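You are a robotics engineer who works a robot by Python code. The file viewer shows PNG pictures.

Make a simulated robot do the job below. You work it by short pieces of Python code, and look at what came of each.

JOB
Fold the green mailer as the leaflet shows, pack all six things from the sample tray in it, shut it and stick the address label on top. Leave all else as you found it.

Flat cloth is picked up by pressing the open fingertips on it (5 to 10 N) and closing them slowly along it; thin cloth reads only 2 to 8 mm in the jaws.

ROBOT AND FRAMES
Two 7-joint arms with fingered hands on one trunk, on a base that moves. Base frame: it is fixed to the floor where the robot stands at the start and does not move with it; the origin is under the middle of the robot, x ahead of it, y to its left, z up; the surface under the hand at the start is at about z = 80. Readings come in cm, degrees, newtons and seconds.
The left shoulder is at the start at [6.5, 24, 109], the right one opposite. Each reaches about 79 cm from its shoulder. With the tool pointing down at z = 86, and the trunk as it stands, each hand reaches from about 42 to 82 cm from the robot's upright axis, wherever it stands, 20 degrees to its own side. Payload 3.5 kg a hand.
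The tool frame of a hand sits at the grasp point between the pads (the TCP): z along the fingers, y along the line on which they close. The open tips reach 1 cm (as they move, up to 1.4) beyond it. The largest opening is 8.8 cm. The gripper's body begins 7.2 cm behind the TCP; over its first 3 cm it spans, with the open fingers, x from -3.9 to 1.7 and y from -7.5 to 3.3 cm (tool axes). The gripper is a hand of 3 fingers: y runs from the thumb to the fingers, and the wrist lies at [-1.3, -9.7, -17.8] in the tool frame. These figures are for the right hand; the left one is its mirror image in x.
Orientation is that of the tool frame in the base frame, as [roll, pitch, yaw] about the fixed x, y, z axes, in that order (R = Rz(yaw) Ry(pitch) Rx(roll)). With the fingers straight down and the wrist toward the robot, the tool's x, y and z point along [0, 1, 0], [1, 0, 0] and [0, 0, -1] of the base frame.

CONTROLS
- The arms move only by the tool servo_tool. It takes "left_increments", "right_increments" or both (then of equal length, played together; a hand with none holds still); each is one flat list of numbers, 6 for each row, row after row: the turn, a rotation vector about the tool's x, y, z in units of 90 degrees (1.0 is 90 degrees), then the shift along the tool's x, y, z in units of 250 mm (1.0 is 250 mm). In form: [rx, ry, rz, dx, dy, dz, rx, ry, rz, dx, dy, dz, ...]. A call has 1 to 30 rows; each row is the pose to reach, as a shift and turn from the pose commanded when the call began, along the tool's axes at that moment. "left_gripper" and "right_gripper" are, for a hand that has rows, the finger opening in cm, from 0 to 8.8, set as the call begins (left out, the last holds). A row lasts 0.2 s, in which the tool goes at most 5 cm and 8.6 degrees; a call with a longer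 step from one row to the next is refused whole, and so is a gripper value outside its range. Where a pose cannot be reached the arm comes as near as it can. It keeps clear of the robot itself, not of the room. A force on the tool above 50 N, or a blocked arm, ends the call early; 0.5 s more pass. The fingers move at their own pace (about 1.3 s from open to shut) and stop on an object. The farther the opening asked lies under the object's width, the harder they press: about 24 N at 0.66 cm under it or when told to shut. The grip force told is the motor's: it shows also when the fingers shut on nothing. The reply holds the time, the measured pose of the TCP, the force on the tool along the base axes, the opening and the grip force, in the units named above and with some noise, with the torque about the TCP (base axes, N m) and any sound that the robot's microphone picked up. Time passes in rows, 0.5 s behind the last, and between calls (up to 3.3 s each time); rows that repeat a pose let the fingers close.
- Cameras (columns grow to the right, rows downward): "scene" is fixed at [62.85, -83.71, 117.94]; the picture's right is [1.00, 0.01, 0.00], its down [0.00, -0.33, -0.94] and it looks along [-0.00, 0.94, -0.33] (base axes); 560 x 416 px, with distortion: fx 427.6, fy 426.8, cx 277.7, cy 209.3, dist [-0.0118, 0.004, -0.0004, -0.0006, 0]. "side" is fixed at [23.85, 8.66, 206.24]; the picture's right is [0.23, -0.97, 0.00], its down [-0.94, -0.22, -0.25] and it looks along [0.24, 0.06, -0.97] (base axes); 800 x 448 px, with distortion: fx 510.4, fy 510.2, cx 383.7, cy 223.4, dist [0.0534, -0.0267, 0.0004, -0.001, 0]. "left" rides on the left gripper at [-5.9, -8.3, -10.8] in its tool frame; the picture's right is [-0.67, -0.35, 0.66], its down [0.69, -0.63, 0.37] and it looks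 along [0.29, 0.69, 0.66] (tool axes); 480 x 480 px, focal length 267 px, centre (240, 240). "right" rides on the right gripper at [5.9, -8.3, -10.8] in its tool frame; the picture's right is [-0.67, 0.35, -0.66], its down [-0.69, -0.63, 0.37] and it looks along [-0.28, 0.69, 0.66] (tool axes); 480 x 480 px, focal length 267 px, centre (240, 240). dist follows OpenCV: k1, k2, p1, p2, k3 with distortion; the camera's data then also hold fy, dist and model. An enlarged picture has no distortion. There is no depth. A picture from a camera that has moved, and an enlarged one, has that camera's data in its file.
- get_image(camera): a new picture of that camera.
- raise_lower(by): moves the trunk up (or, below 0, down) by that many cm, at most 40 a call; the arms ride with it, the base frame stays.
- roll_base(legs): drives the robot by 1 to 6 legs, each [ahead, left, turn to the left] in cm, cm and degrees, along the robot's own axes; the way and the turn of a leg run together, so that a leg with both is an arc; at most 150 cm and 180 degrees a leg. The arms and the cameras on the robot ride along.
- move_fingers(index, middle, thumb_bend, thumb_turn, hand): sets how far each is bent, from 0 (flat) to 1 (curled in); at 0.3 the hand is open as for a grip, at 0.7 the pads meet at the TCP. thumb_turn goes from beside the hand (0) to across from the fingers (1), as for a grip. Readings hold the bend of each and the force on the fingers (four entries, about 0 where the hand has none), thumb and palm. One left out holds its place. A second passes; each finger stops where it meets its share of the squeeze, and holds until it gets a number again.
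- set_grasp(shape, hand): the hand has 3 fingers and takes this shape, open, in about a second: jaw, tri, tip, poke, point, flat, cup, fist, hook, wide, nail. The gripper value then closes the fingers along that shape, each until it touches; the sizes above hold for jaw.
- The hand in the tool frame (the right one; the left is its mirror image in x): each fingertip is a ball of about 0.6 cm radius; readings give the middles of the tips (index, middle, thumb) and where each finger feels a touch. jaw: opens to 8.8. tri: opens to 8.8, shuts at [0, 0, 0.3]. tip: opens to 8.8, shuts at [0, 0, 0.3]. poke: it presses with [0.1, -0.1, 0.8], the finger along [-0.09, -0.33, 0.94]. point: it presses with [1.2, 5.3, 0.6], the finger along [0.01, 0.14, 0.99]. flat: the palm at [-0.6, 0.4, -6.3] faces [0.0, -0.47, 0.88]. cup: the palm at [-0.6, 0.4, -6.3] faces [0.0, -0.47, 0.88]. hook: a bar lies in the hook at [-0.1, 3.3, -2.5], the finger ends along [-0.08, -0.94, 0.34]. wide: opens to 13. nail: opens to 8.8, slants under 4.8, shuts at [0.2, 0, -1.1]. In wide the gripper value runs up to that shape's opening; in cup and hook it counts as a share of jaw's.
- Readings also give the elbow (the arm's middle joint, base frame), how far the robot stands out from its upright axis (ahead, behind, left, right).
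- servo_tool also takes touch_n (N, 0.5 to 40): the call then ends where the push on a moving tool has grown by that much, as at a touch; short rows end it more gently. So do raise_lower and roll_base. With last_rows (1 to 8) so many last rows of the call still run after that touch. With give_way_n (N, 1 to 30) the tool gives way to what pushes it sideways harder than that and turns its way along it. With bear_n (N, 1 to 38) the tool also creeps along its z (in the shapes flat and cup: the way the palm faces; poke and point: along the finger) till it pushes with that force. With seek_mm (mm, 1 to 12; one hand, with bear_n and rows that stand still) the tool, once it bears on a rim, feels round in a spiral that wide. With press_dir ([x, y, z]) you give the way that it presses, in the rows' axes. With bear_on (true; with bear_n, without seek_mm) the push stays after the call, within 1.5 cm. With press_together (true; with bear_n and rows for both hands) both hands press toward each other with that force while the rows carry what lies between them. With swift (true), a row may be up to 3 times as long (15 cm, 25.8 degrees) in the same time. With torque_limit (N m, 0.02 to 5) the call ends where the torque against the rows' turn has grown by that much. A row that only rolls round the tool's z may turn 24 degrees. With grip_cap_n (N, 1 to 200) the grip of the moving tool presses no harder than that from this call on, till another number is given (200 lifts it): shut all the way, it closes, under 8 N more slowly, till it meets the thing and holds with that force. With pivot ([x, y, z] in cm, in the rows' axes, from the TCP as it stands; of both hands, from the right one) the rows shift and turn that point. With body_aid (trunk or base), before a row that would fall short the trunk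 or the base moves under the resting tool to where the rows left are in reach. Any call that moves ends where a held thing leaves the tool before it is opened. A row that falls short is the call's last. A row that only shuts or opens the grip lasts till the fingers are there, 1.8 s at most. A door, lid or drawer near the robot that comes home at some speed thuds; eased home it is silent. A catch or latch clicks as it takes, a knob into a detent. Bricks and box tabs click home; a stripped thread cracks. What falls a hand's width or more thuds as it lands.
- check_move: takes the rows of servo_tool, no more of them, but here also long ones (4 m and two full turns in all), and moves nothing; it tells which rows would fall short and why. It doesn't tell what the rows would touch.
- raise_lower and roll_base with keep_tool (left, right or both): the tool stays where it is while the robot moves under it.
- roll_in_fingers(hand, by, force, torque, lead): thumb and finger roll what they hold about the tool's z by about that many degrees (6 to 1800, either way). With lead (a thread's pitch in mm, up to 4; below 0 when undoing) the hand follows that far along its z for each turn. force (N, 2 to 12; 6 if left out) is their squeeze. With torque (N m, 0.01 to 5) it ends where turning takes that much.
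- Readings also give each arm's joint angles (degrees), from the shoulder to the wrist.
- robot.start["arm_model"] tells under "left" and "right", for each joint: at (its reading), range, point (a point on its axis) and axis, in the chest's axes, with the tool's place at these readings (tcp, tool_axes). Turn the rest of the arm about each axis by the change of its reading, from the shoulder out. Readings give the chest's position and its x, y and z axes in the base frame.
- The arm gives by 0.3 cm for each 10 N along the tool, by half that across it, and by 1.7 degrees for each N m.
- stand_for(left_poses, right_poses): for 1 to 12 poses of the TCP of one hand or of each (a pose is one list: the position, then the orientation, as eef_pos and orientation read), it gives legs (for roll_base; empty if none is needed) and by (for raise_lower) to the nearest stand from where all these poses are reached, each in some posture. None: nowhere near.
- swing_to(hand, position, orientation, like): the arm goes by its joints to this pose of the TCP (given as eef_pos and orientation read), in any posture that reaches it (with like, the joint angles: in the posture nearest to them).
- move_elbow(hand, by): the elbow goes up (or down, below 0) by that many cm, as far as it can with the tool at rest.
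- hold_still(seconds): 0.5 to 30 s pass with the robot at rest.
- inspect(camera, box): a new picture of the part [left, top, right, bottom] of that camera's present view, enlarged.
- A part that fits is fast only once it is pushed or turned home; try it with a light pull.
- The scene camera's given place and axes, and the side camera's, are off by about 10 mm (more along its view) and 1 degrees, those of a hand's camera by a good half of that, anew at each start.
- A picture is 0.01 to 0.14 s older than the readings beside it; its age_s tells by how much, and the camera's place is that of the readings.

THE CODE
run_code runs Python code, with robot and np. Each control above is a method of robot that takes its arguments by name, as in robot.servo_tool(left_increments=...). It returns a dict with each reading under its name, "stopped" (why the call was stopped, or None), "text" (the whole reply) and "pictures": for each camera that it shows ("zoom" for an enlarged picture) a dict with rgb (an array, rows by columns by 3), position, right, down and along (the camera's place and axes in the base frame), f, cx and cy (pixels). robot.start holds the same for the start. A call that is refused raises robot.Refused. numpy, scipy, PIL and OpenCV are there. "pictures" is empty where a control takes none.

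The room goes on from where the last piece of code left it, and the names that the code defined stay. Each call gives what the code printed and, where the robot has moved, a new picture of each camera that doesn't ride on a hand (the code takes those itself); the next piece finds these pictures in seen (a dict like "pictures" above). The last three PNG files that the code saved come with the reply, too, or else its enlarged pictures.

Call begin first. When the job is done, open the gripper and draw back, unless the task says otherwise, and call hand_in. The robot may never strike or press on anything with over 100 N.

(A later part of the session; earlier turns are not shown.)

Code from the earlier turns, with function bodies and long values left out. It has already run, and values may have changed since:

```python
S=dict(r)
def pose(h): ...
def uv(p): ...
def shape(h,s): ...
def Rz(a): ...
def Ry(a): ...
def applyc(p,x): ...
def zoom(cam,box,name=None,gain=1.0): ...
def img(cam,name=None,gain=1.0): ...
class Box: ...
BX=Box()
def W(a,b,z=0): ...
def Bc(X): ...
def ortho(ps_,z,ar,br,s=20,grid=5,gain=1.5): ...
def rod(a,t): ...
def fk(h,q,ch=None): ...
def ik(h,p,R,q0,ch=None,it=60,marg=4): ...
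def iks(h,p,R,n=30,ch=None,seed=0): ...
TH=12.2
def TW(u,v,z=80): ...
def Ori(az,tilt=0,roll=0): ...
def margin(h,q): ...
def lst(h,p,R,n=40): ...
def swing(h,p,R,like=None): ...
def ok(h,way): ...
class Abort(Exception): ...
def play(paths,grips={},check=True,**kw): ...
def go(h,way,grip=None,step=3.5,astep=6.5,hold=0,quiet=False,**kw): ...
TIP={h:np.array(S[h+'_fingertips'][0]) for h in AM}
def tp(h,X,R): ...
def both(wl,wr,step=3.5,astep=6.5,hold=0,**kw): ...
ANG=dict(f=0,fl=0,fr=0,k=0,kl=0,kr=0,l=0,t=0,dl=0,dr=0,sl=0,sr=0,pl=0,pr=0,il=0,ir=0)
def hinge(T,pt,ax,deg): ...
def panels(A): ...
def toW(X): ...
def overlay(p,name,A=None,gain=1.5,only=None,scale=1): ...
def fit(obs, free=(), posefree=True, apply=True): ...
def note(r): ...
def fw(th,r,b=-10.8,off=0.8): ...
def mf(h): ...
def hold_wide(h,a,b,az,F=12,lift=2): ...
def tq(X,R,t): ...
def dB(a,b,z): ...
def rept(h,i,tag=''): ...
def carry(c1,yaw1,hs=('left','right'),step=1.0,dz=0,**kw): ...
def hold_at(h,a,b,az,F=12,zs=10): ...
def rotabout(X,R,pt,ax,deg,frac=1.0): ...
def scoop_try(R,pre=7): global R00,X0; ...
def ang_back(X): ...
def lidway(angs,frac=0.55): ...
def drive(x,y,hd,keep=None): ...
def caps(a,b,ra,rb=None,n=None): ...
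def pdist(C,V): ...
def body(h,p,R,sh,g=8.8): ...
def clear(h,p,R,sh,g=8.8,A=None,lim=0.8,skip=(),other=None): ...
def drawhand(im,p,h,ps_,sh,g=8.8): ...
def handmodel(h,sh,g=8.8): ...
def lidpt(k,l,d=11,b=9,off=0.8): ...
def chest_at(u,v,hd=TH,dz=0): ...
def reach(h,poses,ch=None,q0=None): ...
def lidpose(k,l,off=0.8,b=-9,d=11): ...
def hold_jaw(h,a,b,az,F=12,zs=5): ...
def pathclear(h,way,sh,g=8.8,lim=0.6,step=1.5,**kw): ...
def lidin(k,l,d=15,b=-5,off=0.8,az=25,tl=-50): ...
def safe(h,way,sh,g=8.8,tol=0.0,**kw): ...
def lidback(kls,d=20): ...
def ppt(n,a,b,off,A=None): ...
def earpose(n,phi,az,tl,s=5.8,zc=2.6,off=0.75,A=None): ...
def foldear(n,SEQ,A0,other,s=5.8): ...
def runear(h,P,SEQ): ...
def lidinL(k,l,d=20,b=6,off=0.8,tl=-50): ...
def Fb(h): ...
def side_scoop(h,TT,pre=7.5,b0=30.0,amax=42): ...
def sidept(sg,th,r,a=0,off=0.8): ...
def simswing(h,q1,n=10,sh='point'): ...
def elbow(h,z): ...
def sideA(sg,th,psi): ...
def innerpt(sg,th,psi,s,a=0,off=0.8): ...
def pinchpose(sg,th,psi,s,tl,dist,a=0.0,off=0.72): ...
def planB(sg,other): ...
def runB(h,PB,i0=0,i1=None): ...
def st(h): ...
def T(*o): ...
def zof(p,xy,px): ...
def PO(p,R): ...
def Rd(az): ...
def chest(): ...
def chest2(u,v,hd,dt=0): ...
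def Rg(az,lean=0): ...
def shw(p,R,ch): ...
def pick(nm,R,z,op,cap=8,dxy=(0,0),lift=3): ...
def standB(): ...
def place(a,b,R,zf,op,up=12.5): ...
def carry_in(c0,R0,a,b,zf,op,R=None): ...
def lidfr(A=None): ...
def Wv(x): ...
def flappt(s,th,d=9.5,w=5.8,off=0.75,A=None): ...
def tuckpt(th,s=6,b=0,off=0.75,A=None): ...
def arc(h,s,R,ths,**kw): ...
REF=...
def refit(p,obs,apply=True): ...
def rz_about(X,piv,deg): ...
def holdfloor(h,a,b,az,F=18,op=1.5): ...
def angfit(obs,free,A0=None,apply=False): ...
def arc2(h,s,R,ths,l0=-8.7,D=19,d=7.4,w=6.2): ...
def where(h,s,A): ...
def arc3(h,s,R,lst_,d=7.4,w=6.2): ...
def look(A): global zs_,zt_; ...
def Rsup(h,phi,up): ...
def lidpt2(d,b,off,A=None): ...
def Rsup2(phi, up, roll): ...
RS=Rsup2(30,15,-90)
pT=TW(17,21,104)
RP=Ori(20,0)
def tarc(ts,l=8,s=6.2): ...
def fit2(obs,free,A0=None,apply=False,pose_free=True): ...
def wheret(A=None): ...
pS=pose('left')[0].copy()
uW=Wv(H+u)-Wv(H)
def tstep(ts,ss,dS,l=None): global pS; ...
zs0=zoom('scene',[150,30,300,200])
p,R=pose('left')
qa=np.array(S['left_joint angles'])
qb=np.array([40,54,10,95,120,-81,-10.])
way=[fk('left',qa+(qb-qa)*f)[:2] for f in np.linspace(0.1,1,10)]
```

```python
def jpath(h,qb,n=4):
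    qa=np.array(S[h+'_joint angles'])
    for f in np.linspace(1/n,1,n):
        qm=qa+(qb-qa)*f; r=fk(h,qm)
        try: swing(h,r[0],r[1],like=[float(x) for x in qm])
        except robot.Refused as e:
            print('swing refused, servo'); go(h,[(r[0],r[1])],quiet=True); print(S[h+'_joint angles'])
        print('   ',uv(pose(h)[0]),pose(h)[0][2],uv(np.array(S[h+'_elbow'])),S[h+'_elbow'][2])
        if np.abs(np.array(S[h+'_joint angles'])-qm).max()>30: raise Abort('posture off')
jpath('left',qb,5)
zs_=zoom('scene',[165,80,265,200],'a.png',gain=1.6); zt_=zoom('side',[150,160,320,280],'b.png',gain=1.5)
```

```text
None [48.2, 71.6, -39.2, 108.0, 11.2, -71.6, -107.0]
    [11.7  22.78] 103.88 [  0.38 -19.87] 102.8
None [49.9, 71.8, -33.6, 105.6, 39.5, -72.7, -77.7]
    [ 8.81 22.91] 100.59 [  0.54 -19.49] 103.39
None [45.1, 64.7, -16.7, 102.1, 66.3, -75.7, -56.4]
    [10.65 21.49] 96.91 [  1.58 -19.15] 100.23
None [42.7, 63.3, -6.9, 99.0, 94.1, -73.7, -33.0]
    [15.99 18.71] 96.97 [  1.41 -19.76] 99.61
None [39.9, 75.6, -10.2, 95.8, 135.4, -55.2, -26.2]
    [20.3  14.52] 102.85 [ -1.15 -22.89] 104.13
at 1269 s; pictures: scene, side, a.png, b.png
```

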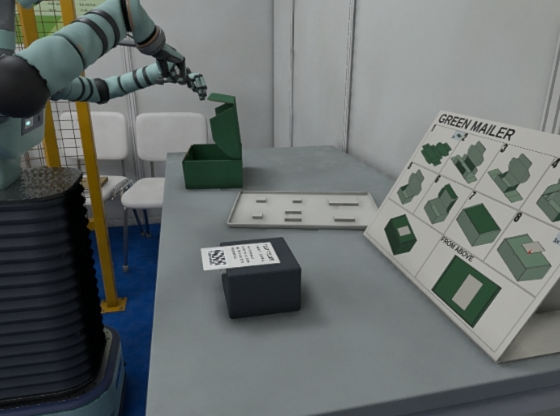

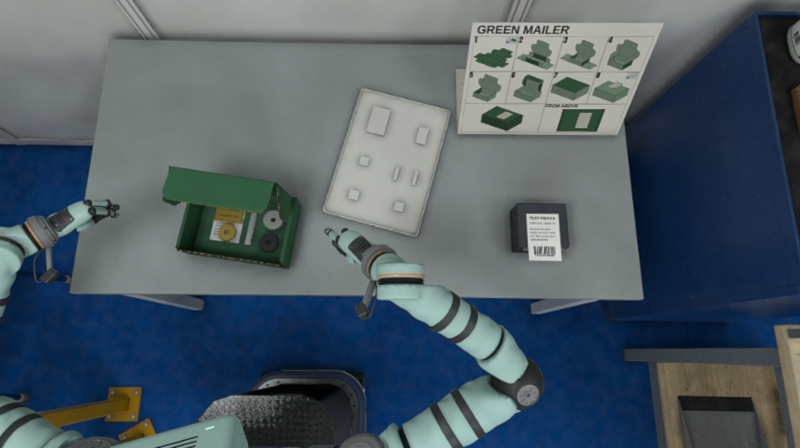

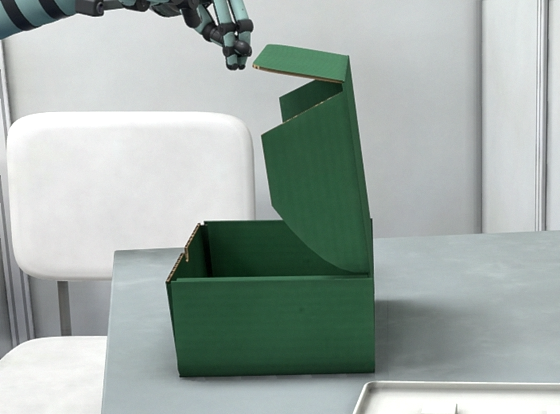

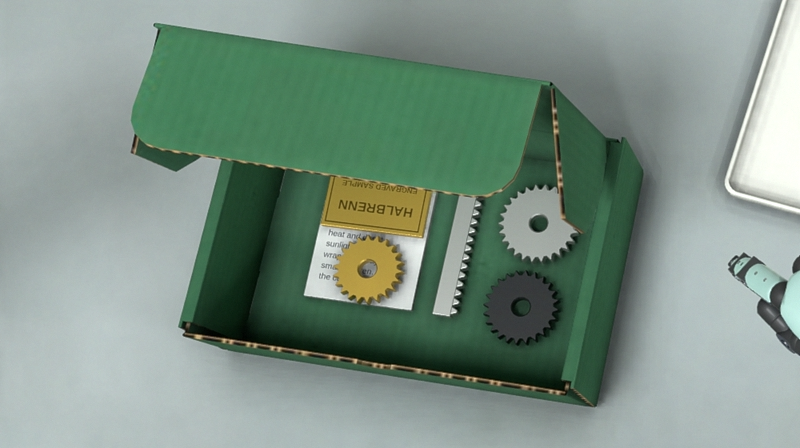

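```python
print(panels(ANG)['f'])
A1=fit2([(zs_,REF['fr0'],0,(180,377)),(zs_,REF['br0'],0,(375,372)),(zs_,'l',3,(369,275)),(zs_,'l',2,(343,84)),(zs_,'t',5,(256,67)),(zs_,'dr',5,(262,135)),(zs_,'dr',4,(272,203)),(zs_,'dl',5,(280,98)),
 (zt_,REF['fr0'],0,(595,406)),(zt_,REF['br0'],0,(643,170)),(zt_,REF['tl_f'],0,(179,327)),(zt_,REF['grey'],0,(539,223)),(zt_,REF['blk'],0,(521,307)),(zt_,'l',1,(154,24)),(zt_,'l',2,(553,82)),(zt_,'l',3,(606,141)),
 (zt_,'dr',5,(563,217)),(zt_,'dr',4,(580,233)),(zt_,'dl',5,(133,151)),(zt_,'dl',4,(176,170))],('k','l','t','dl','dr'),A0=dict(ANG,l=10,t=74),apply=True)
for nm,a,b in [('front top R',(166,284),(567,394)),('front top L',(199,224),(183,335)),('hinge R',(369,275),(606,141)),('lid top R',(343,84),(553,82))]:
    r=T((zs_,a),(zt_,b)); print(nm,Bc(r[0]),np.round(r[1],2))
overlay(zs_,'a.png',only=('l','t','dl','dr','k','f')); overlay(zt_,'b.png',only=('k','l','t','dl','dr','f'))
```

```text
[[ -8.15  12.3    0.15]
 [ -8.71  12.3    8.13]
 [ -8.71 -12.3    8.13]
 [ -8.15 -12.3    0.15]]
{'k': 91.1, 'l': 4.2, 't': 75.0, 'dl': 80.1, 'dr': 81.2} c [44.91 49.13 80.  ] uv [40.99 16.09] yaw 4.4 res [-0.35  0.14 -0.02  0.19 -0.03  0.06  0.09 -0.1   0.2   0.02 -0.1  -0.04 -0.06  0.18 -0.17 -0.12  0.    0.2   0.1   0.13 -0.01 -0.26 -0.13 -0.22 -0.02 -0.25
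  0.15  0.06 -0.02 -0.   -0.05 -0.19 -0.09 -0.05  0.08 -0.11  0.04  0.14 -0.13  0.08]
front top R [ -8.69 -12.21   8.07] [0.05 0.05]
front top L [-8.57 12.45  8.07] [0.06 0.06]
hinge R [  7.92 -11.53   8.29] [0.11 0.11]
lid top R [  6.49 -11.46  23.95] [0.06 0.06]
at 1269 s; pictures: a.png, b.png
```

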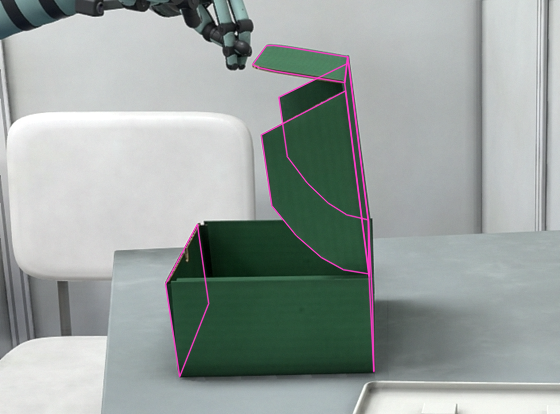

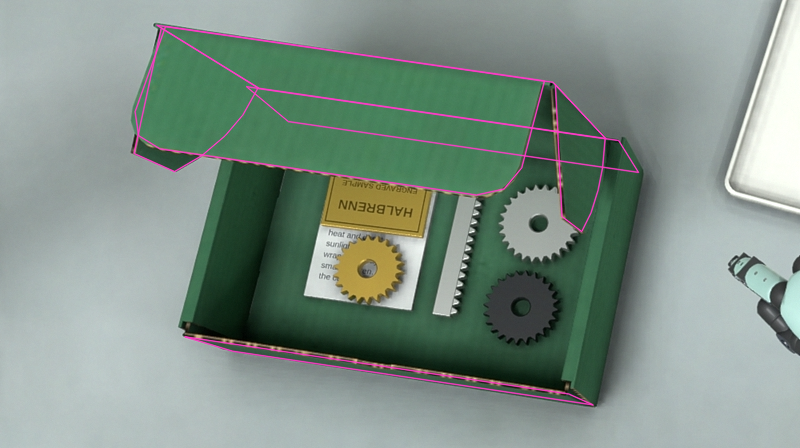

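```python
def AE(e,t=None,**kw):
    A=dict(ANG,l=180-e-ANG['k'],**kw)
    if t is not None: A['t']=t
    return A
shape('left','point')
go('left',[(TW(14,12,110),Ori(-55,-20))],quiet=True)
t=TW(48,-37); drive(t[0],t[1],TH); print(S['left_joint angles'],S['right_joint angles'],uv(np.array(S['left_elbow'])))
for az,tl in [(-70,-10),(-60,-5),(-80,-10),(-45,0)]:
    R=Ori(az,tl); print(az,tl); way=[]
    for e,d in [(85,14),(70,13.5),(55,12),(40,8),(27,7),(10,8),(1,9)]:
        A=AE(e,dl=88); ps_=tp('left',lidpt2(d,7,-0.75,A),R); way.append(ps_)
        print('   ',e,[c for c in clear('left',*ps_,'point',A=A,lim=0.9) if c[1]!='tip'])
    print(ok('left',[tp('left',lidpt2(14,16,-2.5)+[0,0,4],R)]+way))
```

```text
[-5.12, 30.99, 12.4] None
[62.1, 81.2, -18.9, 76.3, 155.8, -95.9, -19.2] [70.0, 81.1, -24.8, 119.7, 117.2, -81.4, 40.2] [ -2.27 -14.2 ]
-70 -10
    85 [(-0.7, 'thumb', 't'), (-0.1, 'index', 'l'), (-0.1, 'index', 't'), (-0.1, 'thumb', 'l'), (-0.0, 'thumb', 'dl'), (0.5, 'middle', 'dl'), (0.5, 'middle', 'l'), (0.6, 'middle', 't')]
    70 [(-0.7, 'thumb', 'l'), (-0.6, 'thumb', 't'), (-0.3, 'thumb', 'dl'), (0.2, 'index', 'l'), (0.4, 'index', 't'), (0.8, 'middle', 'dl'), (0.8, 'middle', 'l')]
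    55 [(-0.8, 'thumb', 'l'), (-0.7, 'thumb', 'dl'), (0.5, 'index', 'l'), (0.7, 'thumb', 't')]
    40 [(-0.2, 'thumb', 'dl'), (-0.2, 'thumb', 'l'), (0.8, 'index', 'l')]
    27 [(0.3, 'thumb', 'dl'), (0.3, 'thumb', 'l')]
    10 []
    1 []
True
-60 -5
    85 [(-0.8, 'thumb', 't'), (-0.2, 'index', 'l'), (-0.2, 'index', 't'), (-0.2, 'middle', 'l'), (0.0, 'middle', 't'), (0.2, 'middle', 'dl'), (0.2, 'thumb', 'l'), (0.7, 'thumb', 'dl')]
    70 [(-0.7, 'thumb', 't'), (-0.4, 'thumb', 'l'), (0.2, 'index', 'l'), (0.2, 'middle', 'l'), (0.3, 'middle', 'dl'), (0.4, 'index', 't'), (0.5, 'middle', 't'), (0.5, 'thumb', 'dl')]
    55 [(-0.7, 'thumb', 'l'), (-0.6, 'thumb', 'dl'), (-0.3, 'thumb', 't'), (0.5, 'index', 'l'), (0.7, 'middle', 'dl'), (0.7, 'middle', 'l')]
    40 [(-0.4, 'thumb', 'dl'), (-0.4, 'thumb', 'l'), (0.8, 'index', 'l')]
    27 [(0.3, 'thumb', 'l'), (0.4, 'thumb', 'dl')]
    10 []
    1 []
True
-80 -10
    85 [(-0.7, 'thumb', 't'), (-0.6, 'thumb', 'l'), (-0.3, 'thumb', 'dl'), (-0.0, 'index', 'l'), (-0.0, 'index', 't')]
    70 [(-0.6, 'thumb', 'dl'), (-0.6, 'thumb', 'l'), (-0.3, 'thumb', 't'), (0.3, 'index', 'l'), (0.6, 'index', 't')]
    55 [(-0.1, 'thumb', 'dl'), (-0.1, 'thumb', 'l'), (0.6, 'index', 'l')]
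    40 [(0.4, 'thumb', 'dl'), (0.4, 'thumb', 'l'), (0.9, 'index', 'l')]
    27 [(0.8, 'thumb', 'dl'), (0.8, 'thumb', 'l')]
    10 []
    1 []
left hand would fall short: row 1 (row 1: the arm is stretched; short by 0.9 cm and 2.0 degrees; another posture of the arm reaches the last pose; with body_aid the robot looks for a place from which the rows are in reach)
False
-45 0
    85 [(-0.8, 'thumb', 't'), (-0.2, 'index', 'l'), (-0.2, 'index', 't'), (-0.2, 'middle', 'l'), (-0.2, 'middle', 't'), (0.6, 'middle', 'dl'), (0.7, 'thumb', 'l')]
    70 [(-0.3, 'middle', 'l'), (-0.3, 'middle', 't'), (-0.3, 'thumb', 't'), (0.1, 'thumb', 'l'), (0.2, 'index', 'l'), (0.3, 'middle', 'dl'), (0.4, 'index', 't')]
    55 [(-0.8, 'thumb', 't'), (-0.7, 'thumb', 'l'), (-0.2, 'middle', 'dl'), (-0.2, 'middle', 'l'), (0.3, 'middle', 't'), (0.6, 'index', 'l'), (0.8, 'thumb', 'dl')]
    40 [(-0.7, 'thumb', 'l'), (-0.1, 'thumb', 'dl'), (0.5, 'middle', 'dl'), (0.5, 'middle', 'l'), (0.7, 'thumb', 't'), (0.9, 'index', 'l')]
    27 [(0.3, 'thumb', 'l'), (0.9, 'thumb', 'dl')]
    10 []
    1 []
True
at 1274 s; pictures: scene, side
```

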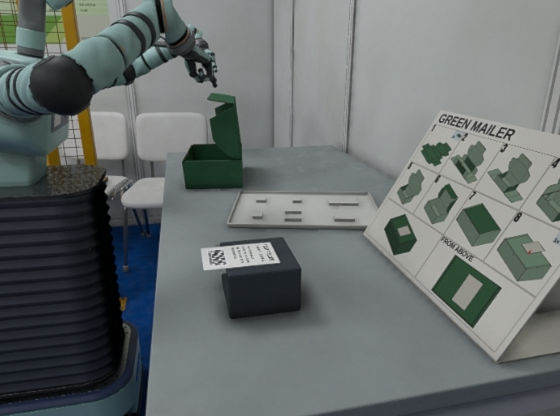

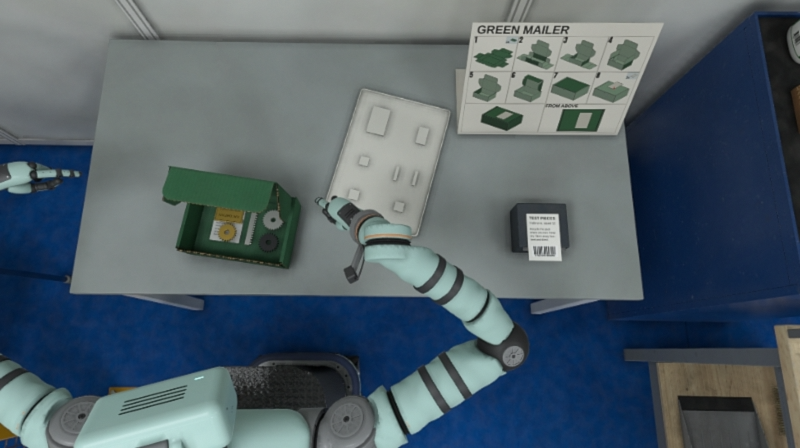

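```python
shape('left','jaw'); 
def lidpush(h,e,d,b,R,sh='jaw',g=0.0,t=None,verbose=False):
    A=AE(e,t); lo,hi=0.0,4.0
    for _ in range(12):
        m=(lo+hi)/2; cl=[c for c in clear(h,lidpt2(d,b,-m,A),R,sh,g,A=A,lim=1.0) if c[2] in('l','t','dl','dr')]
        if cl and min(cl)[0]<=-0.04: lo=m
        else: hi=m
    if verbose: print('   e',e,'d',d,'off',round(hi,2),clear(h,lidpt2(d,b,-hi,A),R,sh,g,A=A,lim=0.5))
    return (lidpt2(d,b,-hi,A),R)
for az,tl in [(-70,0)]:
    RLp=Ori(az,tl); way=[lidpush('left',e,d,5,RLp,verbose=True) for e,d in [(85,14.3),(70,13.8),(55,12.5),(40,9),(27,7),(10,8),(1,9)]]
    print(ok('left',[(way[0][0]+(W(2,8,6)-W(0,0,0)),RLp),(way[0][0]+(W(2,0,0)-W(0,0,0)),RLp)]+way)); reach('left',way)
```

```text
e 85 d 14.3 off 1.3 [(-0.0, 'thumb', 'l'), (-0.0, 'thumb', 't'), (0.3, 'index', 'l')]
   e 70 d 13.8 off 1.04 [(-0.0, 'index', 'l'), (0.0, 'thumb', 'l'), (0.2, 'thumb', 't')]
   e 55 d 12.5 off 1.08 [(-0.0, 'index', 'l'), (0.1, 'thumb', 'l')]
   e 40 d 9 off 1.09 [(-0.0, 'index', 'l'), (0.1, 'thumb', 'l')]
   e 27 d 7 off 1.08 [(-0.0, 'index', 'l'), (0.1, 'thumb', 'l')]
   e 10 d 8 off 1.03 [(-0.0, 'index', 'l'), (0.1, 'thumb', 'l'), (0.2, 'middle', 'l')]
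   e 1 d 9 off 1.0 [(-0.0, 'index', 'l'), (-0.0, 'middle', 'l'), (0.1, 'thumb', 'l')]
True
left err 0.0 [ 91.  45. -46.  65. 132. -98.  -9.] elb [14.  0.] 111.0 sh-wr 53
left err 0.0 [ 86.  51. -46.  79. 131. -94.  -4.] elb [10. -1.] 110.0 sh-wr 49
left err 0.0 [ 81.  54. -45.  89. 128. -90.  -2.] elb [ 8. -3.] 108.0 sh-wr 46
left err 0.0 [ 76.  53. -45.  89. 123. -87.  -5.] elb [ 8. -3.] 106.0 sh-wr 46
left err 0.0 [ 73.  51. -45.  88. 120. -85.  -8.] elb [ 8. -3.] 104.0 sh-wr 46
left err 0.0 [ 70.  53. -45.  94. 118. -82.  -7.] elb [ 7. -4.] 103.0 sh-wr 44
left err 0.0 [ 67.  54. -45.  97. 116. -80.  -6.] elb [ 6. -5.] 103.0 sh-wr 43
at 1275 s; pictures: scene, side
```

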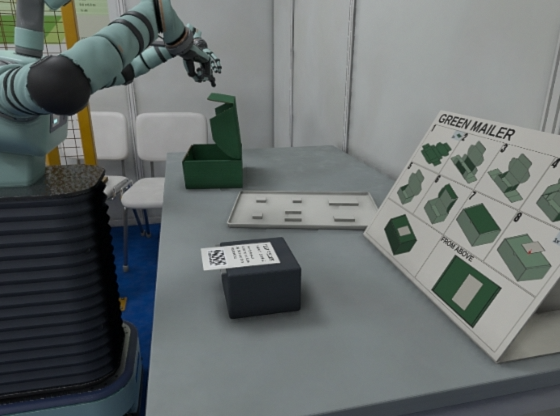

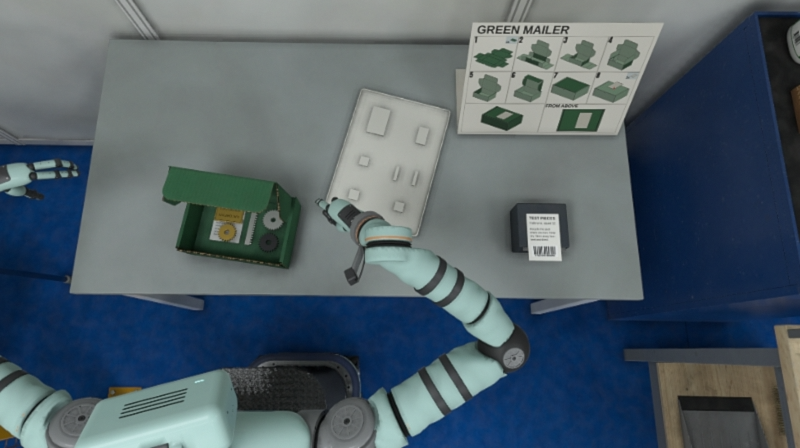

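```python
bL=3
p0=lidpush('left',85,14.3,bL,RLp)[0]
pre=[(p0+(W(1.5,8,7)-W(0,0,0)),RLp),(p0+(W(1.5,0,5)-W(0,0,0)),RLp),(p0+(W(1.2,0,0)-W(0,0,0)),RLp)]
go('left',[pose('left')],grip=0,hold=5,quiet=True)
safe('left',pre,'jaw',0.0); go('left',pre)
def lower(lst_,tn=4):
    go('left',[lidpush('left',e,d,bL,RLp) for e,d in lst_],step=0.7,hold=2,quiet=True,touch_n=tn)
    print(lst_[-1],'F',np.round(Fb('left'),1),S['left_finger forces'],S['stopped'])
lower([(85,14.3),(78,14.0),(72,13.7)]); lower([(66,13.3),(60,12.9)])
def look2(A):
    global zs_,zt_
    zs_=zoom('scene',[165,80,265,200]); zt_=zoom('side',[150,160,320,280])
    overlay(zs_,'a.png',A=A,only=('l','t','dl','dr','k','f')); overlay(zt_,'b.png',A=A,only=('k','l','t','dl','dr','f'))
look2(AE(60))
```

```text
pathclear {}
(72, 13.7) F [1.5 0.3 0.8] [0.0, 0.2, 0.0, 0.1, 0.0, 0.1] None
(60, 12.9) F [2.  0.2 1.4] [0.1, 0.0, 0.0, 0.0, 0.0, 0.0] None
at 1287 s; pictures: scene, side, a.png, b.png
```

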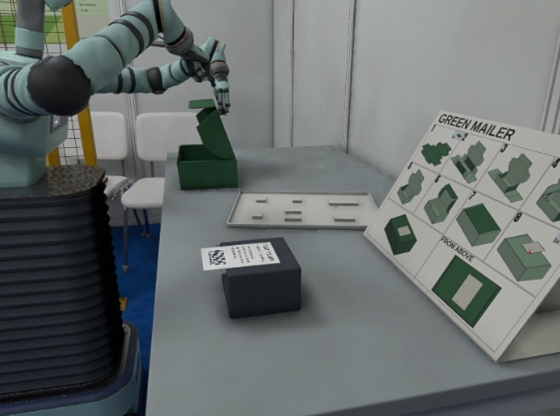

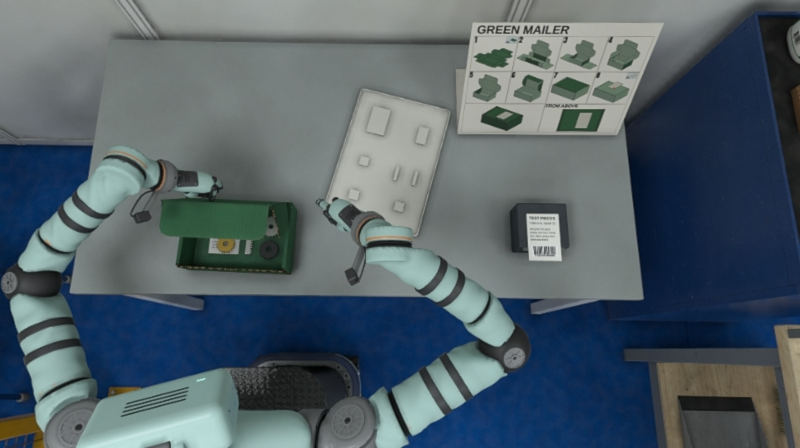

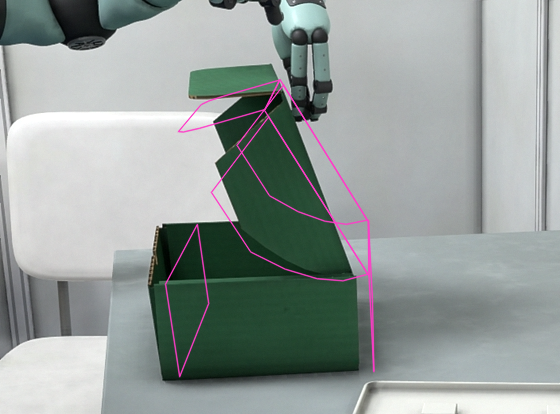

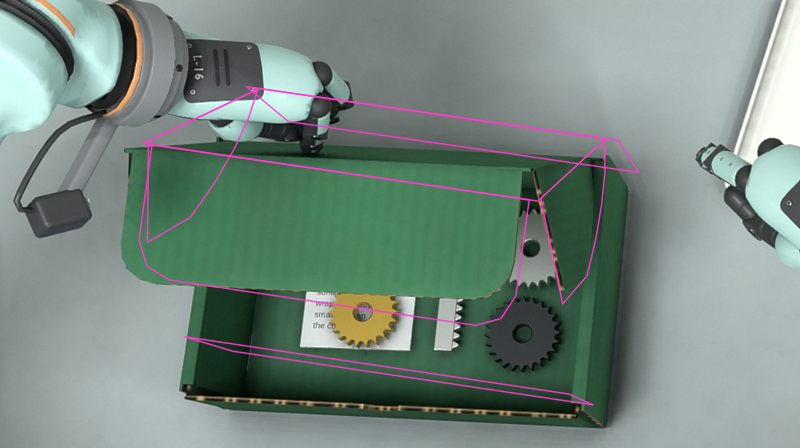

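```python
A1=fit2([(zs_,REF['fr0'],0,(163,381)),(zs_,REF['br0'],0,(358,369)),(zs_,'l',3,(353,274)),(zs_,'l',2,(281,93)),(zs_,'t',5,(192,97)),(zs_,'dr',5,(216,163)),(zs_,'dr',4,(240,224)),
 (zt_,REF['fr0'],0,(606,427)),(zt_,REF['br0'],0,(629,186)),(zt_,REF['tl_f'],0,(180,389)),(zt_,REF['grey'],0,(531,248)),(zt_,REF['blk'],0,(522,333)),(zt_,'l',1,(125,149)),(zt_,'l',2,(537,168)),(zt_,'dr',5,(562,291))],('k','l','t','dr'),A0=dict(ANG,l=20),apply=True)
print('e',180-ANG['l']-ANG['k'])
H,u,n=lidfr(); x=Bc(pose('left')[0])-H; print('left d',x@u,'off',x@n,'b',x[1])
shape('right','jaw'); go('right',[pose('right')],grip=0,hold=5,quiet=True)
for az,tl in [(45,-45),(55,-40),(35,-45)]:
    R=Ori(az,tl); p=W(-9.45,2,2.6); print(az,tl,clear('right',p,R,'jaw',0.0,lim=1.5)); reach('right',[(p,R)])
    print(ok('right',[(W(-13,-14,16),Ori(az,-30)),(W(-12.5,0,6),R),(p,R)]))
zoom('scene',[205,135,245,175],'a.png',gain=2.0)
```

```text
{'k': 91.9, 'l': 16.2, 't': 74.5, 'dr': 82.0} c [42.34 48.75 80.  ] uv [40.82 13.5 ] yaw 10.7 res [-0.25  0.15  0.16  0.25 -0.2   0.    0.12 -0.06  0.25 -0.03 -0.15 -0.04  0.06  0.4   0.05  0.11  0.04  0.11  0.07 -0.14 -0.22 -0.1  -0.09 -0.11  0.17  0.21
 -0.16  0.01 -0.06 -0.16]
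e 71.9
left d 11.886465690048293 off -1.4361585768102407 b 2.4217575003982716
45 -45 [(-0.7, 'middle', 'f'), (0.3, 'index', 'f'), (0.6, 'thumb', 'f')]
right err 0.0 [ 17.  11. -47. 119.  -2. -40.  32.] elb [ 75. -25.] 79.0 sh-wr 35
right hand would fall short: row 1, 2, 3 (row 1: joint 4 at its end (1 is at the shoulder); short by 9.7 cm and 9.0 degrees; another posture of the arm reaches the last pose; with body_aid the robot looks for a place from which the rows are in reach)
False
55 -40 [(-0.9, 'middle', 'f'), (0.4, 'index', 'f'), (0.6, 'thumb', 'f'), (0.9, 'palm', 'f')]
right err 0.0 [ 29.  21. -50. 119.  16. -43.  34.] elb [ 80. -18.] 82.0 sh-wr 35
right hand would fall short: row 1, 2 (row 1: joint 4 at its end (1 is at the shoulder); short by 7.6 cm and 8.0 degrees; another posture of the arm reaches the last pose; with body_aid the robot looks for a place from which the rows are in reach)
False
35 -45 [(-0.7, 'middle', 'f'), (0.1, 'index', 'f'), (0.7, 'thumb', 'f')]
right err 0.0 [ 13.   5. -49. 118. -19. -45.  44.] elb [ 72. -27.] 79.0 sh-wr 35
right hand would fall short: row 1, 2, 3 (row 1: joint 4 at its end (1 is at the shoulder); short by 10.8 cm and 11.0 degrees; another posture of the arm reaches the last pose; with body_aid the robot looks for a place from which the rows are in reach)
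False
at 1293 s; pictures: scene, side, a.png
```

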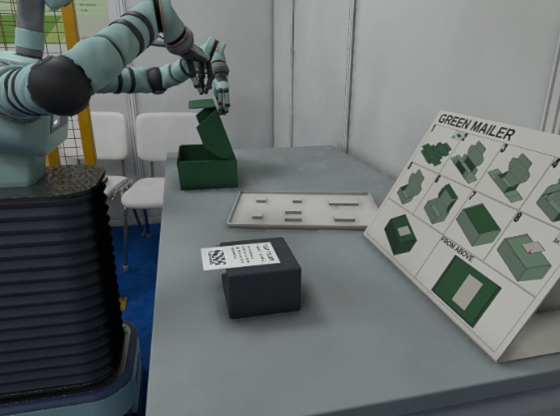

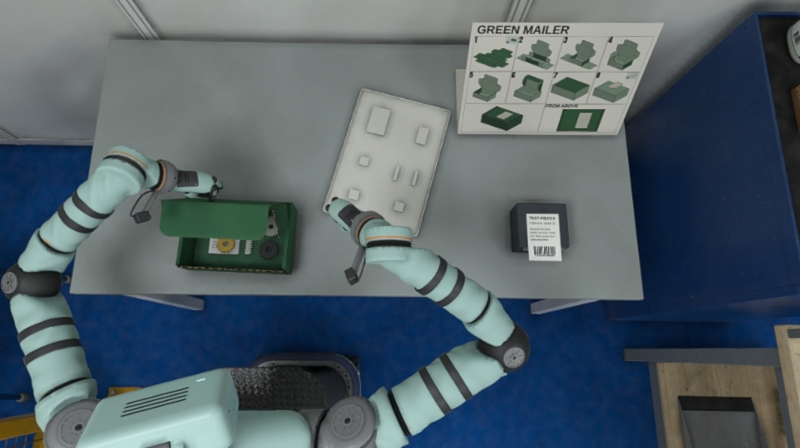

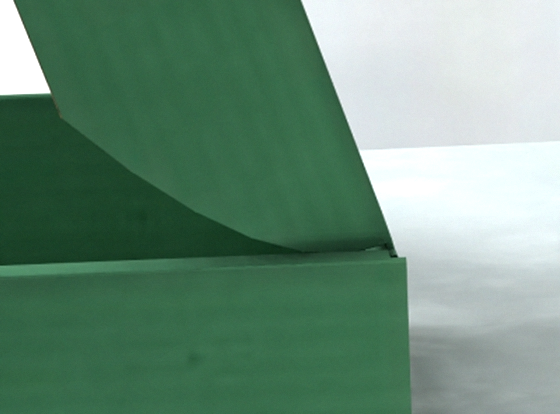

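```python
p,R=pose('left')
go('left',[(p+(W(2.5,0,1)-W(0,0,0)),R),(p+(W(5.5,0,2.5)-W(0,0,0)),R),(p+(W(5.5,6,8)-W(0,0,0)),R),(W(0,28,26),Ori(-70,-20))],step=1.5)
shape('left','point'); shape('right','point')
A=AE(85); RR=Ori(80,-40); RLf=Ori(-80,-40)
wl=[tp('left',flappt(1,82,d=8.2,w=5.5,off=4,A=A),RLf)]; wr=[tp('right',flappt(-1,82,d=8.2,w=5.5,off=4,A=A),RR)]
safe('left',wl,'point',A=A); safe('right',wr,'point',A=A)
both(wl,wr)
for th,e in [(110,88),(131,96)]:
    A2=AE(e,dl=th,dr=th); print(clear('left',*tp('left',flappt(1,th,d=8.2,w=5.5,A=A2),RLf),'point',A=A2,lim=1.5))
look2(A)
```

```text
pathclear {}
pathclear {}
[(0.1, 'tip', 'dl'), (0.9, 'index', 'dl')]
[(0.1, 'tip', 'dl'), (0.9, 'index', 'dl')]
at 1305 s; pictures: scene, side, a.png, b.png
```

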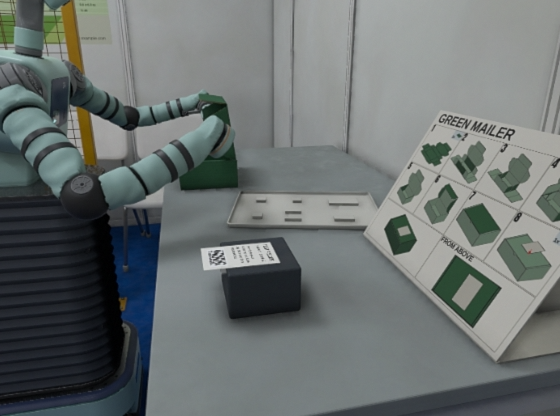

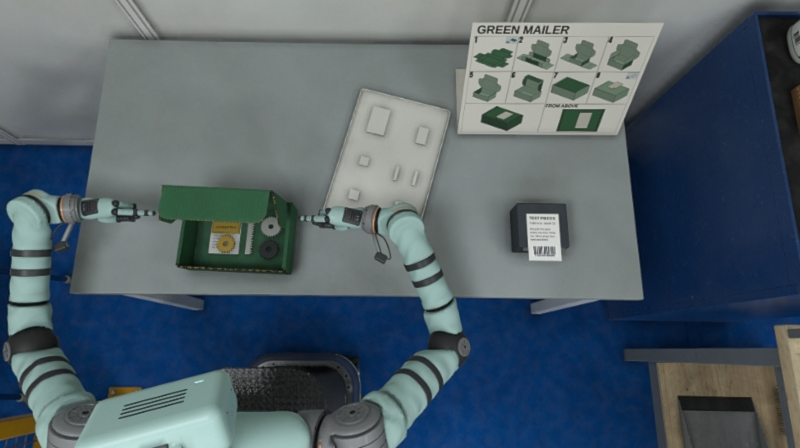

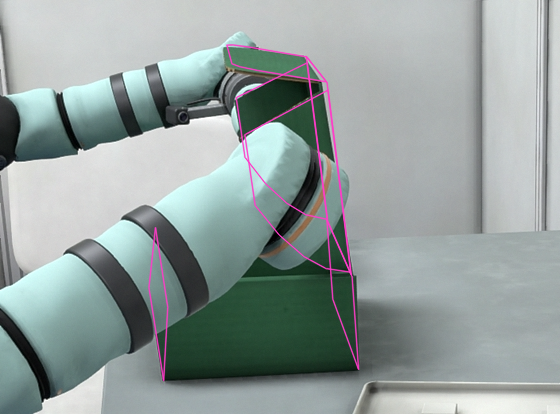

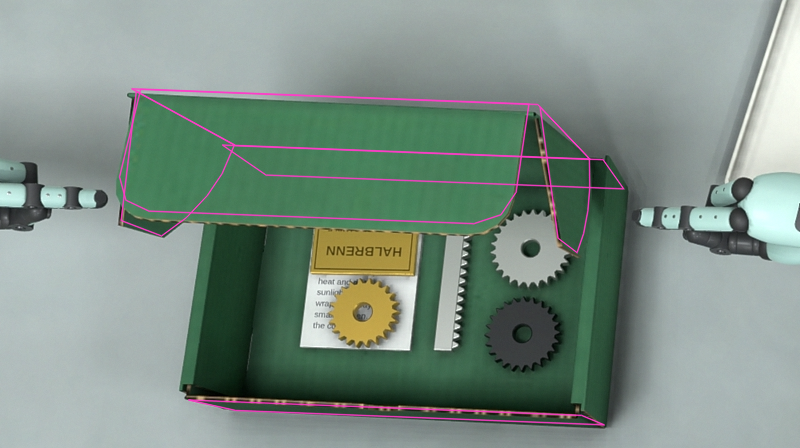

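```python
def sq(lst_,w=5.5,dl=0,dr=0):
    wl=[tp('left',flappt(1,th+dl,d=8.2,w=w,A=AE(e)),RLf) for th,e in lst_]; wr=[tp('right',flappt(-1,th+dr,d=8.2,w=w,A=AE(e)),RR) for th,e in lst_]
    both(wl,wr,step=0.7,hold=2); print(lst_[-1],'L',np.round(Fb('left'),1),'R',np.round(Fb('right'),1),S['stopped'])
sq([(78,83),(90,83),(100,84),(110,85)]); sq([(120,87),(129,89)])
zt0=zoom('side',[150,160,320,280]); overlay(zt0,'c.png',A=AE(89,dl=129,dr=129),only=('k','l','t','dl','dr','f'))
print(Bc(pose('left')[0]+pose('left')[1]@TIP['left']),Bc(pose('right')[0]+pose('right')[1]@TIP['right']))
sq([(120,87),(110,85),(100,84),(88,83),(75,83),(60,83)])
look2(AE(83,dl=89,dr=89))
```

```text
(110, 85) L [ 0.3  1.4 -0.2] R [-0.4 -1.   0.1] None
(129, 89) L [-0.3  1.9  0.1] R [-0.5 -2.   0.1] None
[ 3.07  8.59 16.24] [ 3.04 -8.75 16.19]
(60, 83) L [ 0.   0.4 -0.5] R [-0.5 -0.   0.4] None
at 1313 s; pictures: scene, side, c.png, a.png, b.png
```

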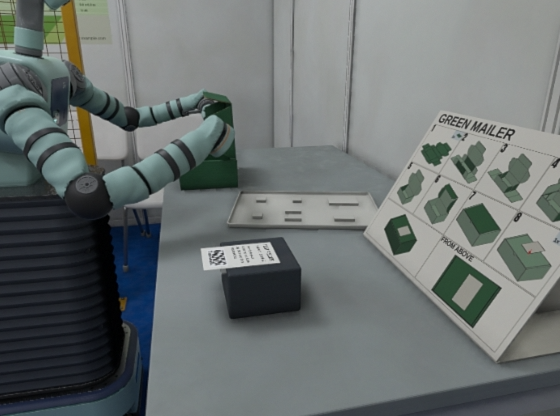

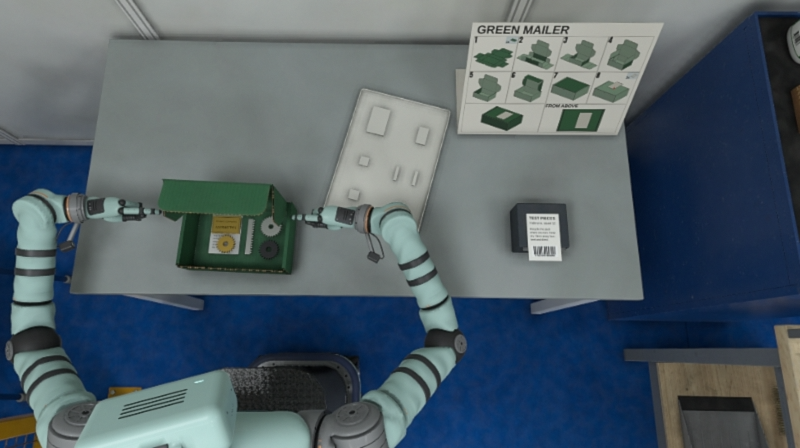

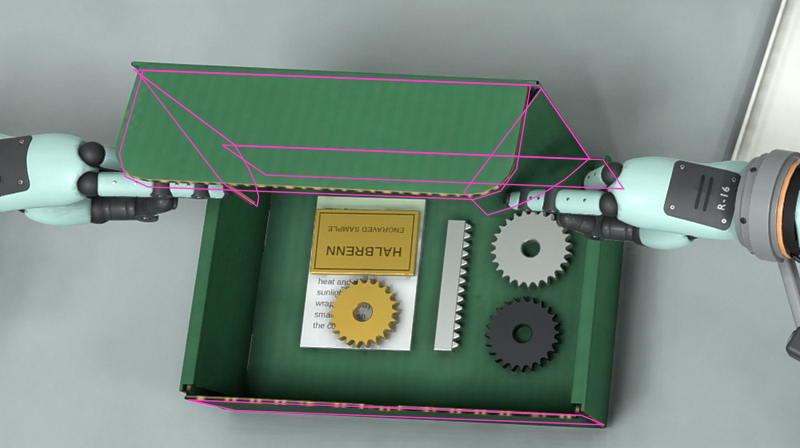

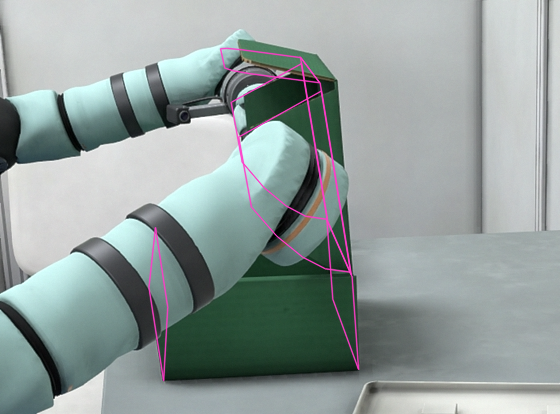

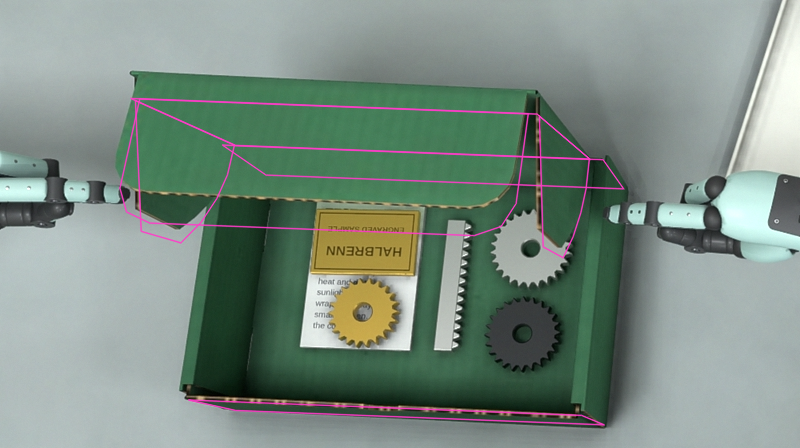

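```python
obs=[(zs_,REF['fr0'],0,(163,381)),(zs_,REF['br0'],0,(358,369)),(zs_,'l',3,(354,274)),(zs_,'l',2,(334,81)),
 (zt_,REF['fr0'],0,(606,427)),(zt_,REF['br0'],0,(629,186)),(zt_,REF['tl_f'],0,(180,389)),(zt_,REF['grey'],0,(531,248)),(zt_,REF['blk'],0,(522,333)),(zt_,'l',1,(131,72)),(zt_,'l',2,(538,91)),
 (zt_,'dl',5,(135,207)),(zt_,'dl',4,(178,229)),(zt_,'dr',5,(540,231)),(zt_,'dr',4,(562,248))]
A1=fit2(obs,('k','l','dl','dr'),A0=dict(ANG,l=2,dl=88,dr=88),apply=True)
zq=zoom('side',[245,185,305,245],'a.png',gain=1.8); zq2=zoom('side',[150,170,220,235],'b.png',gain=1.8)
```

```text
{'k': 90.4, 'l': 2.8, 'dl': 87.9, 'dr': 89.3} c [42.36 48.78 80.  ] uv [40.8  13.53] yaw 10.4 res [-0.27  0.13  0.14  0.25 -0.09 -0.01  0.11  0.03 -0.01  0.13  0.05  0.13  0.03 -0.22 -0.23 -0.11 -0.12 -0.11  0.13  0.18  0.02  0.05  0.11  0.19 -0.12 -0.01
  0.08 -0.22 -0.06 -0.17]
at 1313 s; pictures: a.png, b.png
```

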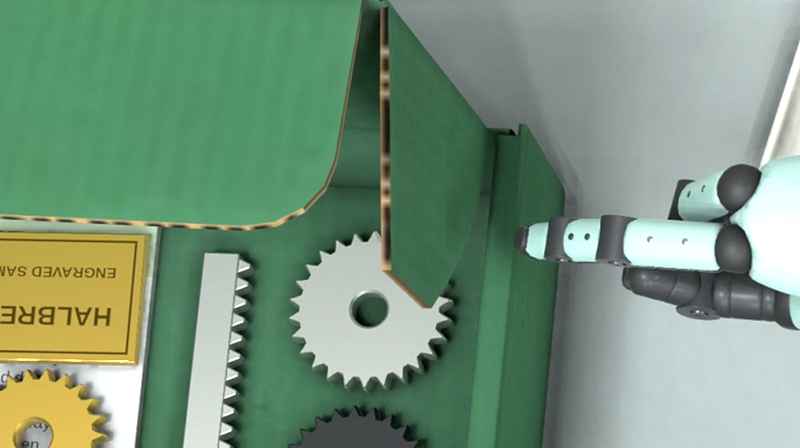

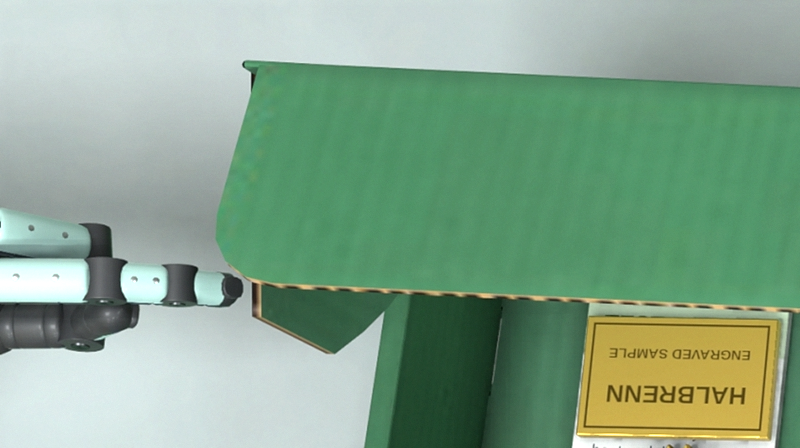

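```python
both([(pose('left')[0]+(W(0,8,6)-W(0,0,0)),Ori(-70,-25))],[(pose('right')[0]+(W(-4,-8,2)-W(0,0,0)),Ori(80,-25))])
shape('left','jaw'); shape('right','jaw')
both([pose('left')],[pose('right')],hold=6,grips={'left':0,'right':0})
for lean in (-30,30):
    R=Ori(85,0)@Ry(lean); print(lean,np.round(Rz(-BX.yaw)@R[:,2],2))
Rst=Ori(85,0)@Ry(-32)
pst=W(-9.5,1.5,3.0)
print(clear('right',pst,Rst,'jaw',0.0,A=AE(50),lim=2.5))
wayR=[(W(-8,-22,14),Ori(85,0)@Ry(-15)),(W(-12.5,-12,8),Rst),(W(-11.5,1.5,3.5),Rst),(pst,Rst)]
pathclear('right',wayR,'jaw',0.0,lim=1.0); reach('right',wayR); print(ok('right',wayR))
```

```text
-30 [ 0.5  -0.04 -0.87]
30 [-0.5   0.04 -0.87]
[(-0.6, 'middle', 'f'), (0.4, 'thumb', 'f'), (0.7, 'index', 'f'), (1.9, 'index', 'table'), (2.1, 'index', 'base'), (2.2, 'thumb', 'base'), (2.4, 'middle', 'base')]
pathclear {('middle', 'f'): (-0.6, 26), ('thumb', 'f'): (0.4, 26), ('index', 'f'): (0.7, 26)}
right err 0.0 [ 53.  70. -30. 133. 106. -79.   4.] elb [ 97. -12.] 104.0 sh-wr 29
right err 1.3 [  17.  -19.  -17.  140.   61. -142.  -17.] elb [ 61. -25.] 81.0 sh-wr 26
right err 0.0 [  20.  -15.  -38.  120.   31. -107.  -19.] elb [ 62. -24.] 81.0 sh-wr 34
right err 0.0 [  23.  -14.  -35.  117.   32. -104.  -20.] elb [ 62. -23.] 81.0 sh-wr 36
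right hand would fall short: row 2 (row 2: the arm would meet the robot's body; short by 1.4 cm and 2.0 degrees; another posture of the arm reaches the last pose; with body_aid the robot looks for a place from which the rows are in reach)
False
at 1322 s; pictures: scene, side
```

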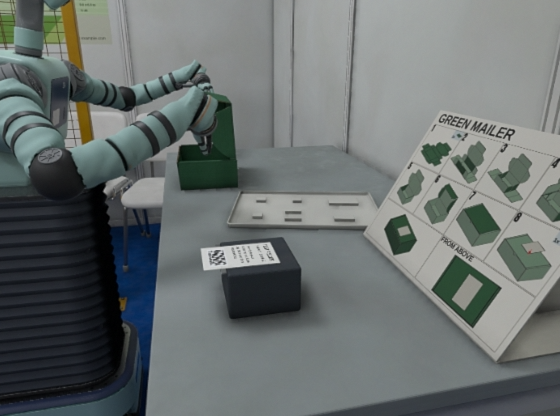

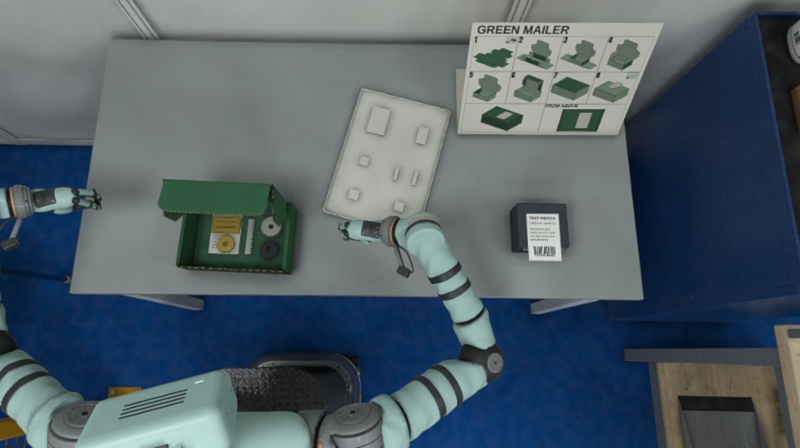

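```python
t=TW(48,-40); drive(t[0],t[1],TH)
Rst=Ori(85,0)@Ry(-24); pst=W(-10.2,1.5,3.0)
print(clear('right',pst,Rst,'jaw',0.0,A=AE(55),lim=2.5))
wayR=[(W(-6,-20,14),Ori(85,0)),(W(-9,-8,12),Ori(85,0)@Ry(-8)),(W(-11.5,1.5,10),Ori(85,0)@Ry(-16)),(W(-11.5,1.5,3.5),Rst),(pst,Rst)]
pathclear('right',wayR,'jaw',0.0,lim=1.0); reach('right',wayR); print(ok('right',wayR))
```

```text
[-8.62, 30.69, 12.4] None
[(0.1, 'middle', 'f'), (1.1, 'thumb', 'f'), (1.4, 'index', 'f'), (1.9, 'index', 'table'), (2.2, 'thumb', 'table'), (2.4, 'middle', 'base')]
pathclear {('middle', 'f'): (0.1, 27)}
right err 0.0 [ 65.  60. -39. 110. 123. -87.  -0.] elb [ 92. -10.] 104.0 sh-wr 38
right err 0.0 [ 73.  45. -50. 116.  98. -82.  19.] elb [85. -5.] 102.0 sh-wr 36
right err 0.0 [ 78.  29. -60. 114.  78. -84.  32.] elb [76. -3.] 101.0 sh-wr 37
right err 0.0 [ 69.  26. -66. 114.  59. -81.  30.] elb [76. -5.] 96.0 sh-wr 37
right err 0.0 [ 69.  26. -66. 112.  59. -78.  27.] elb [76. -5.] 96.0 sh-wr 38
True
at 1324 s; pictures: scene, side
```

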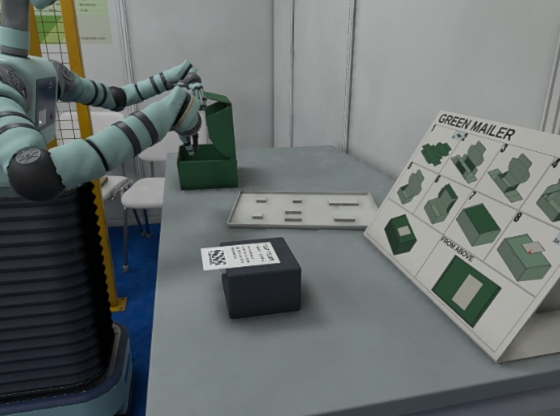

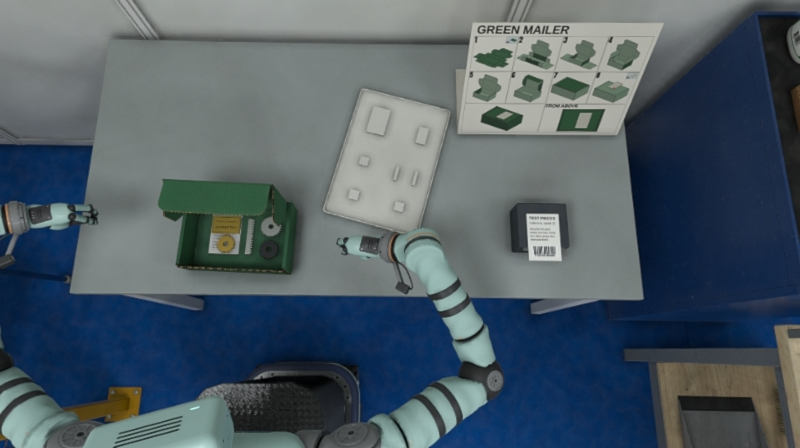

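```python
go('right',wayR[:4]); go('right',wayR[4:],step=0.5,hold=1); print(Fb('right'))
bL=2.3; RLp=Ori(-65,0)
p0=lidpush('left',87,14.3,bL,RLp)[0]
pre=[(p0+(W(1.5,14,7)-W(0,0,0)),RLp),(p0+(W(1.2,0,5)-W(0,0,0)),RLp),(p0+(W(1.0,0,0)-W(0,0,0)),RLp)]
safe('left',pre,'jaw',0.0); go('left',pre)
def lower(lst_,tn=4):
    go('left',[lidpush('left',e,d,bL,RLp) for e,d in lst_],step=0.7,hold=2,quiet=True,touch_n=tn)
    print(lst_[-1],'F',np.round(Fb('left'),1),'R',np.round(Fb('right'),1),S['stopped'])
lower([(87,14.3),(80,14.0),(75,13.8)]); lower([(70,13.6)]); lower([(66,13.4),(62,13.2)])
look2(AE(62))
```

```text
[ 0.94  0.13 -0.9 ]
pathclear {}
(75, 13.8) F [ 0.8 -0.2 -0. ] R [0.1 0.1 0.3] None
(70, 13.6) F [ 1.1 -0.5  1. ] R [-0.4 -0.2 -0.3] None
(62, 13.2) F [ 2.1 -0.2  1.6] R [-0.4  0.  -0.3] None
at 1337 s; pictures: scene, side, a.png, b.png
```

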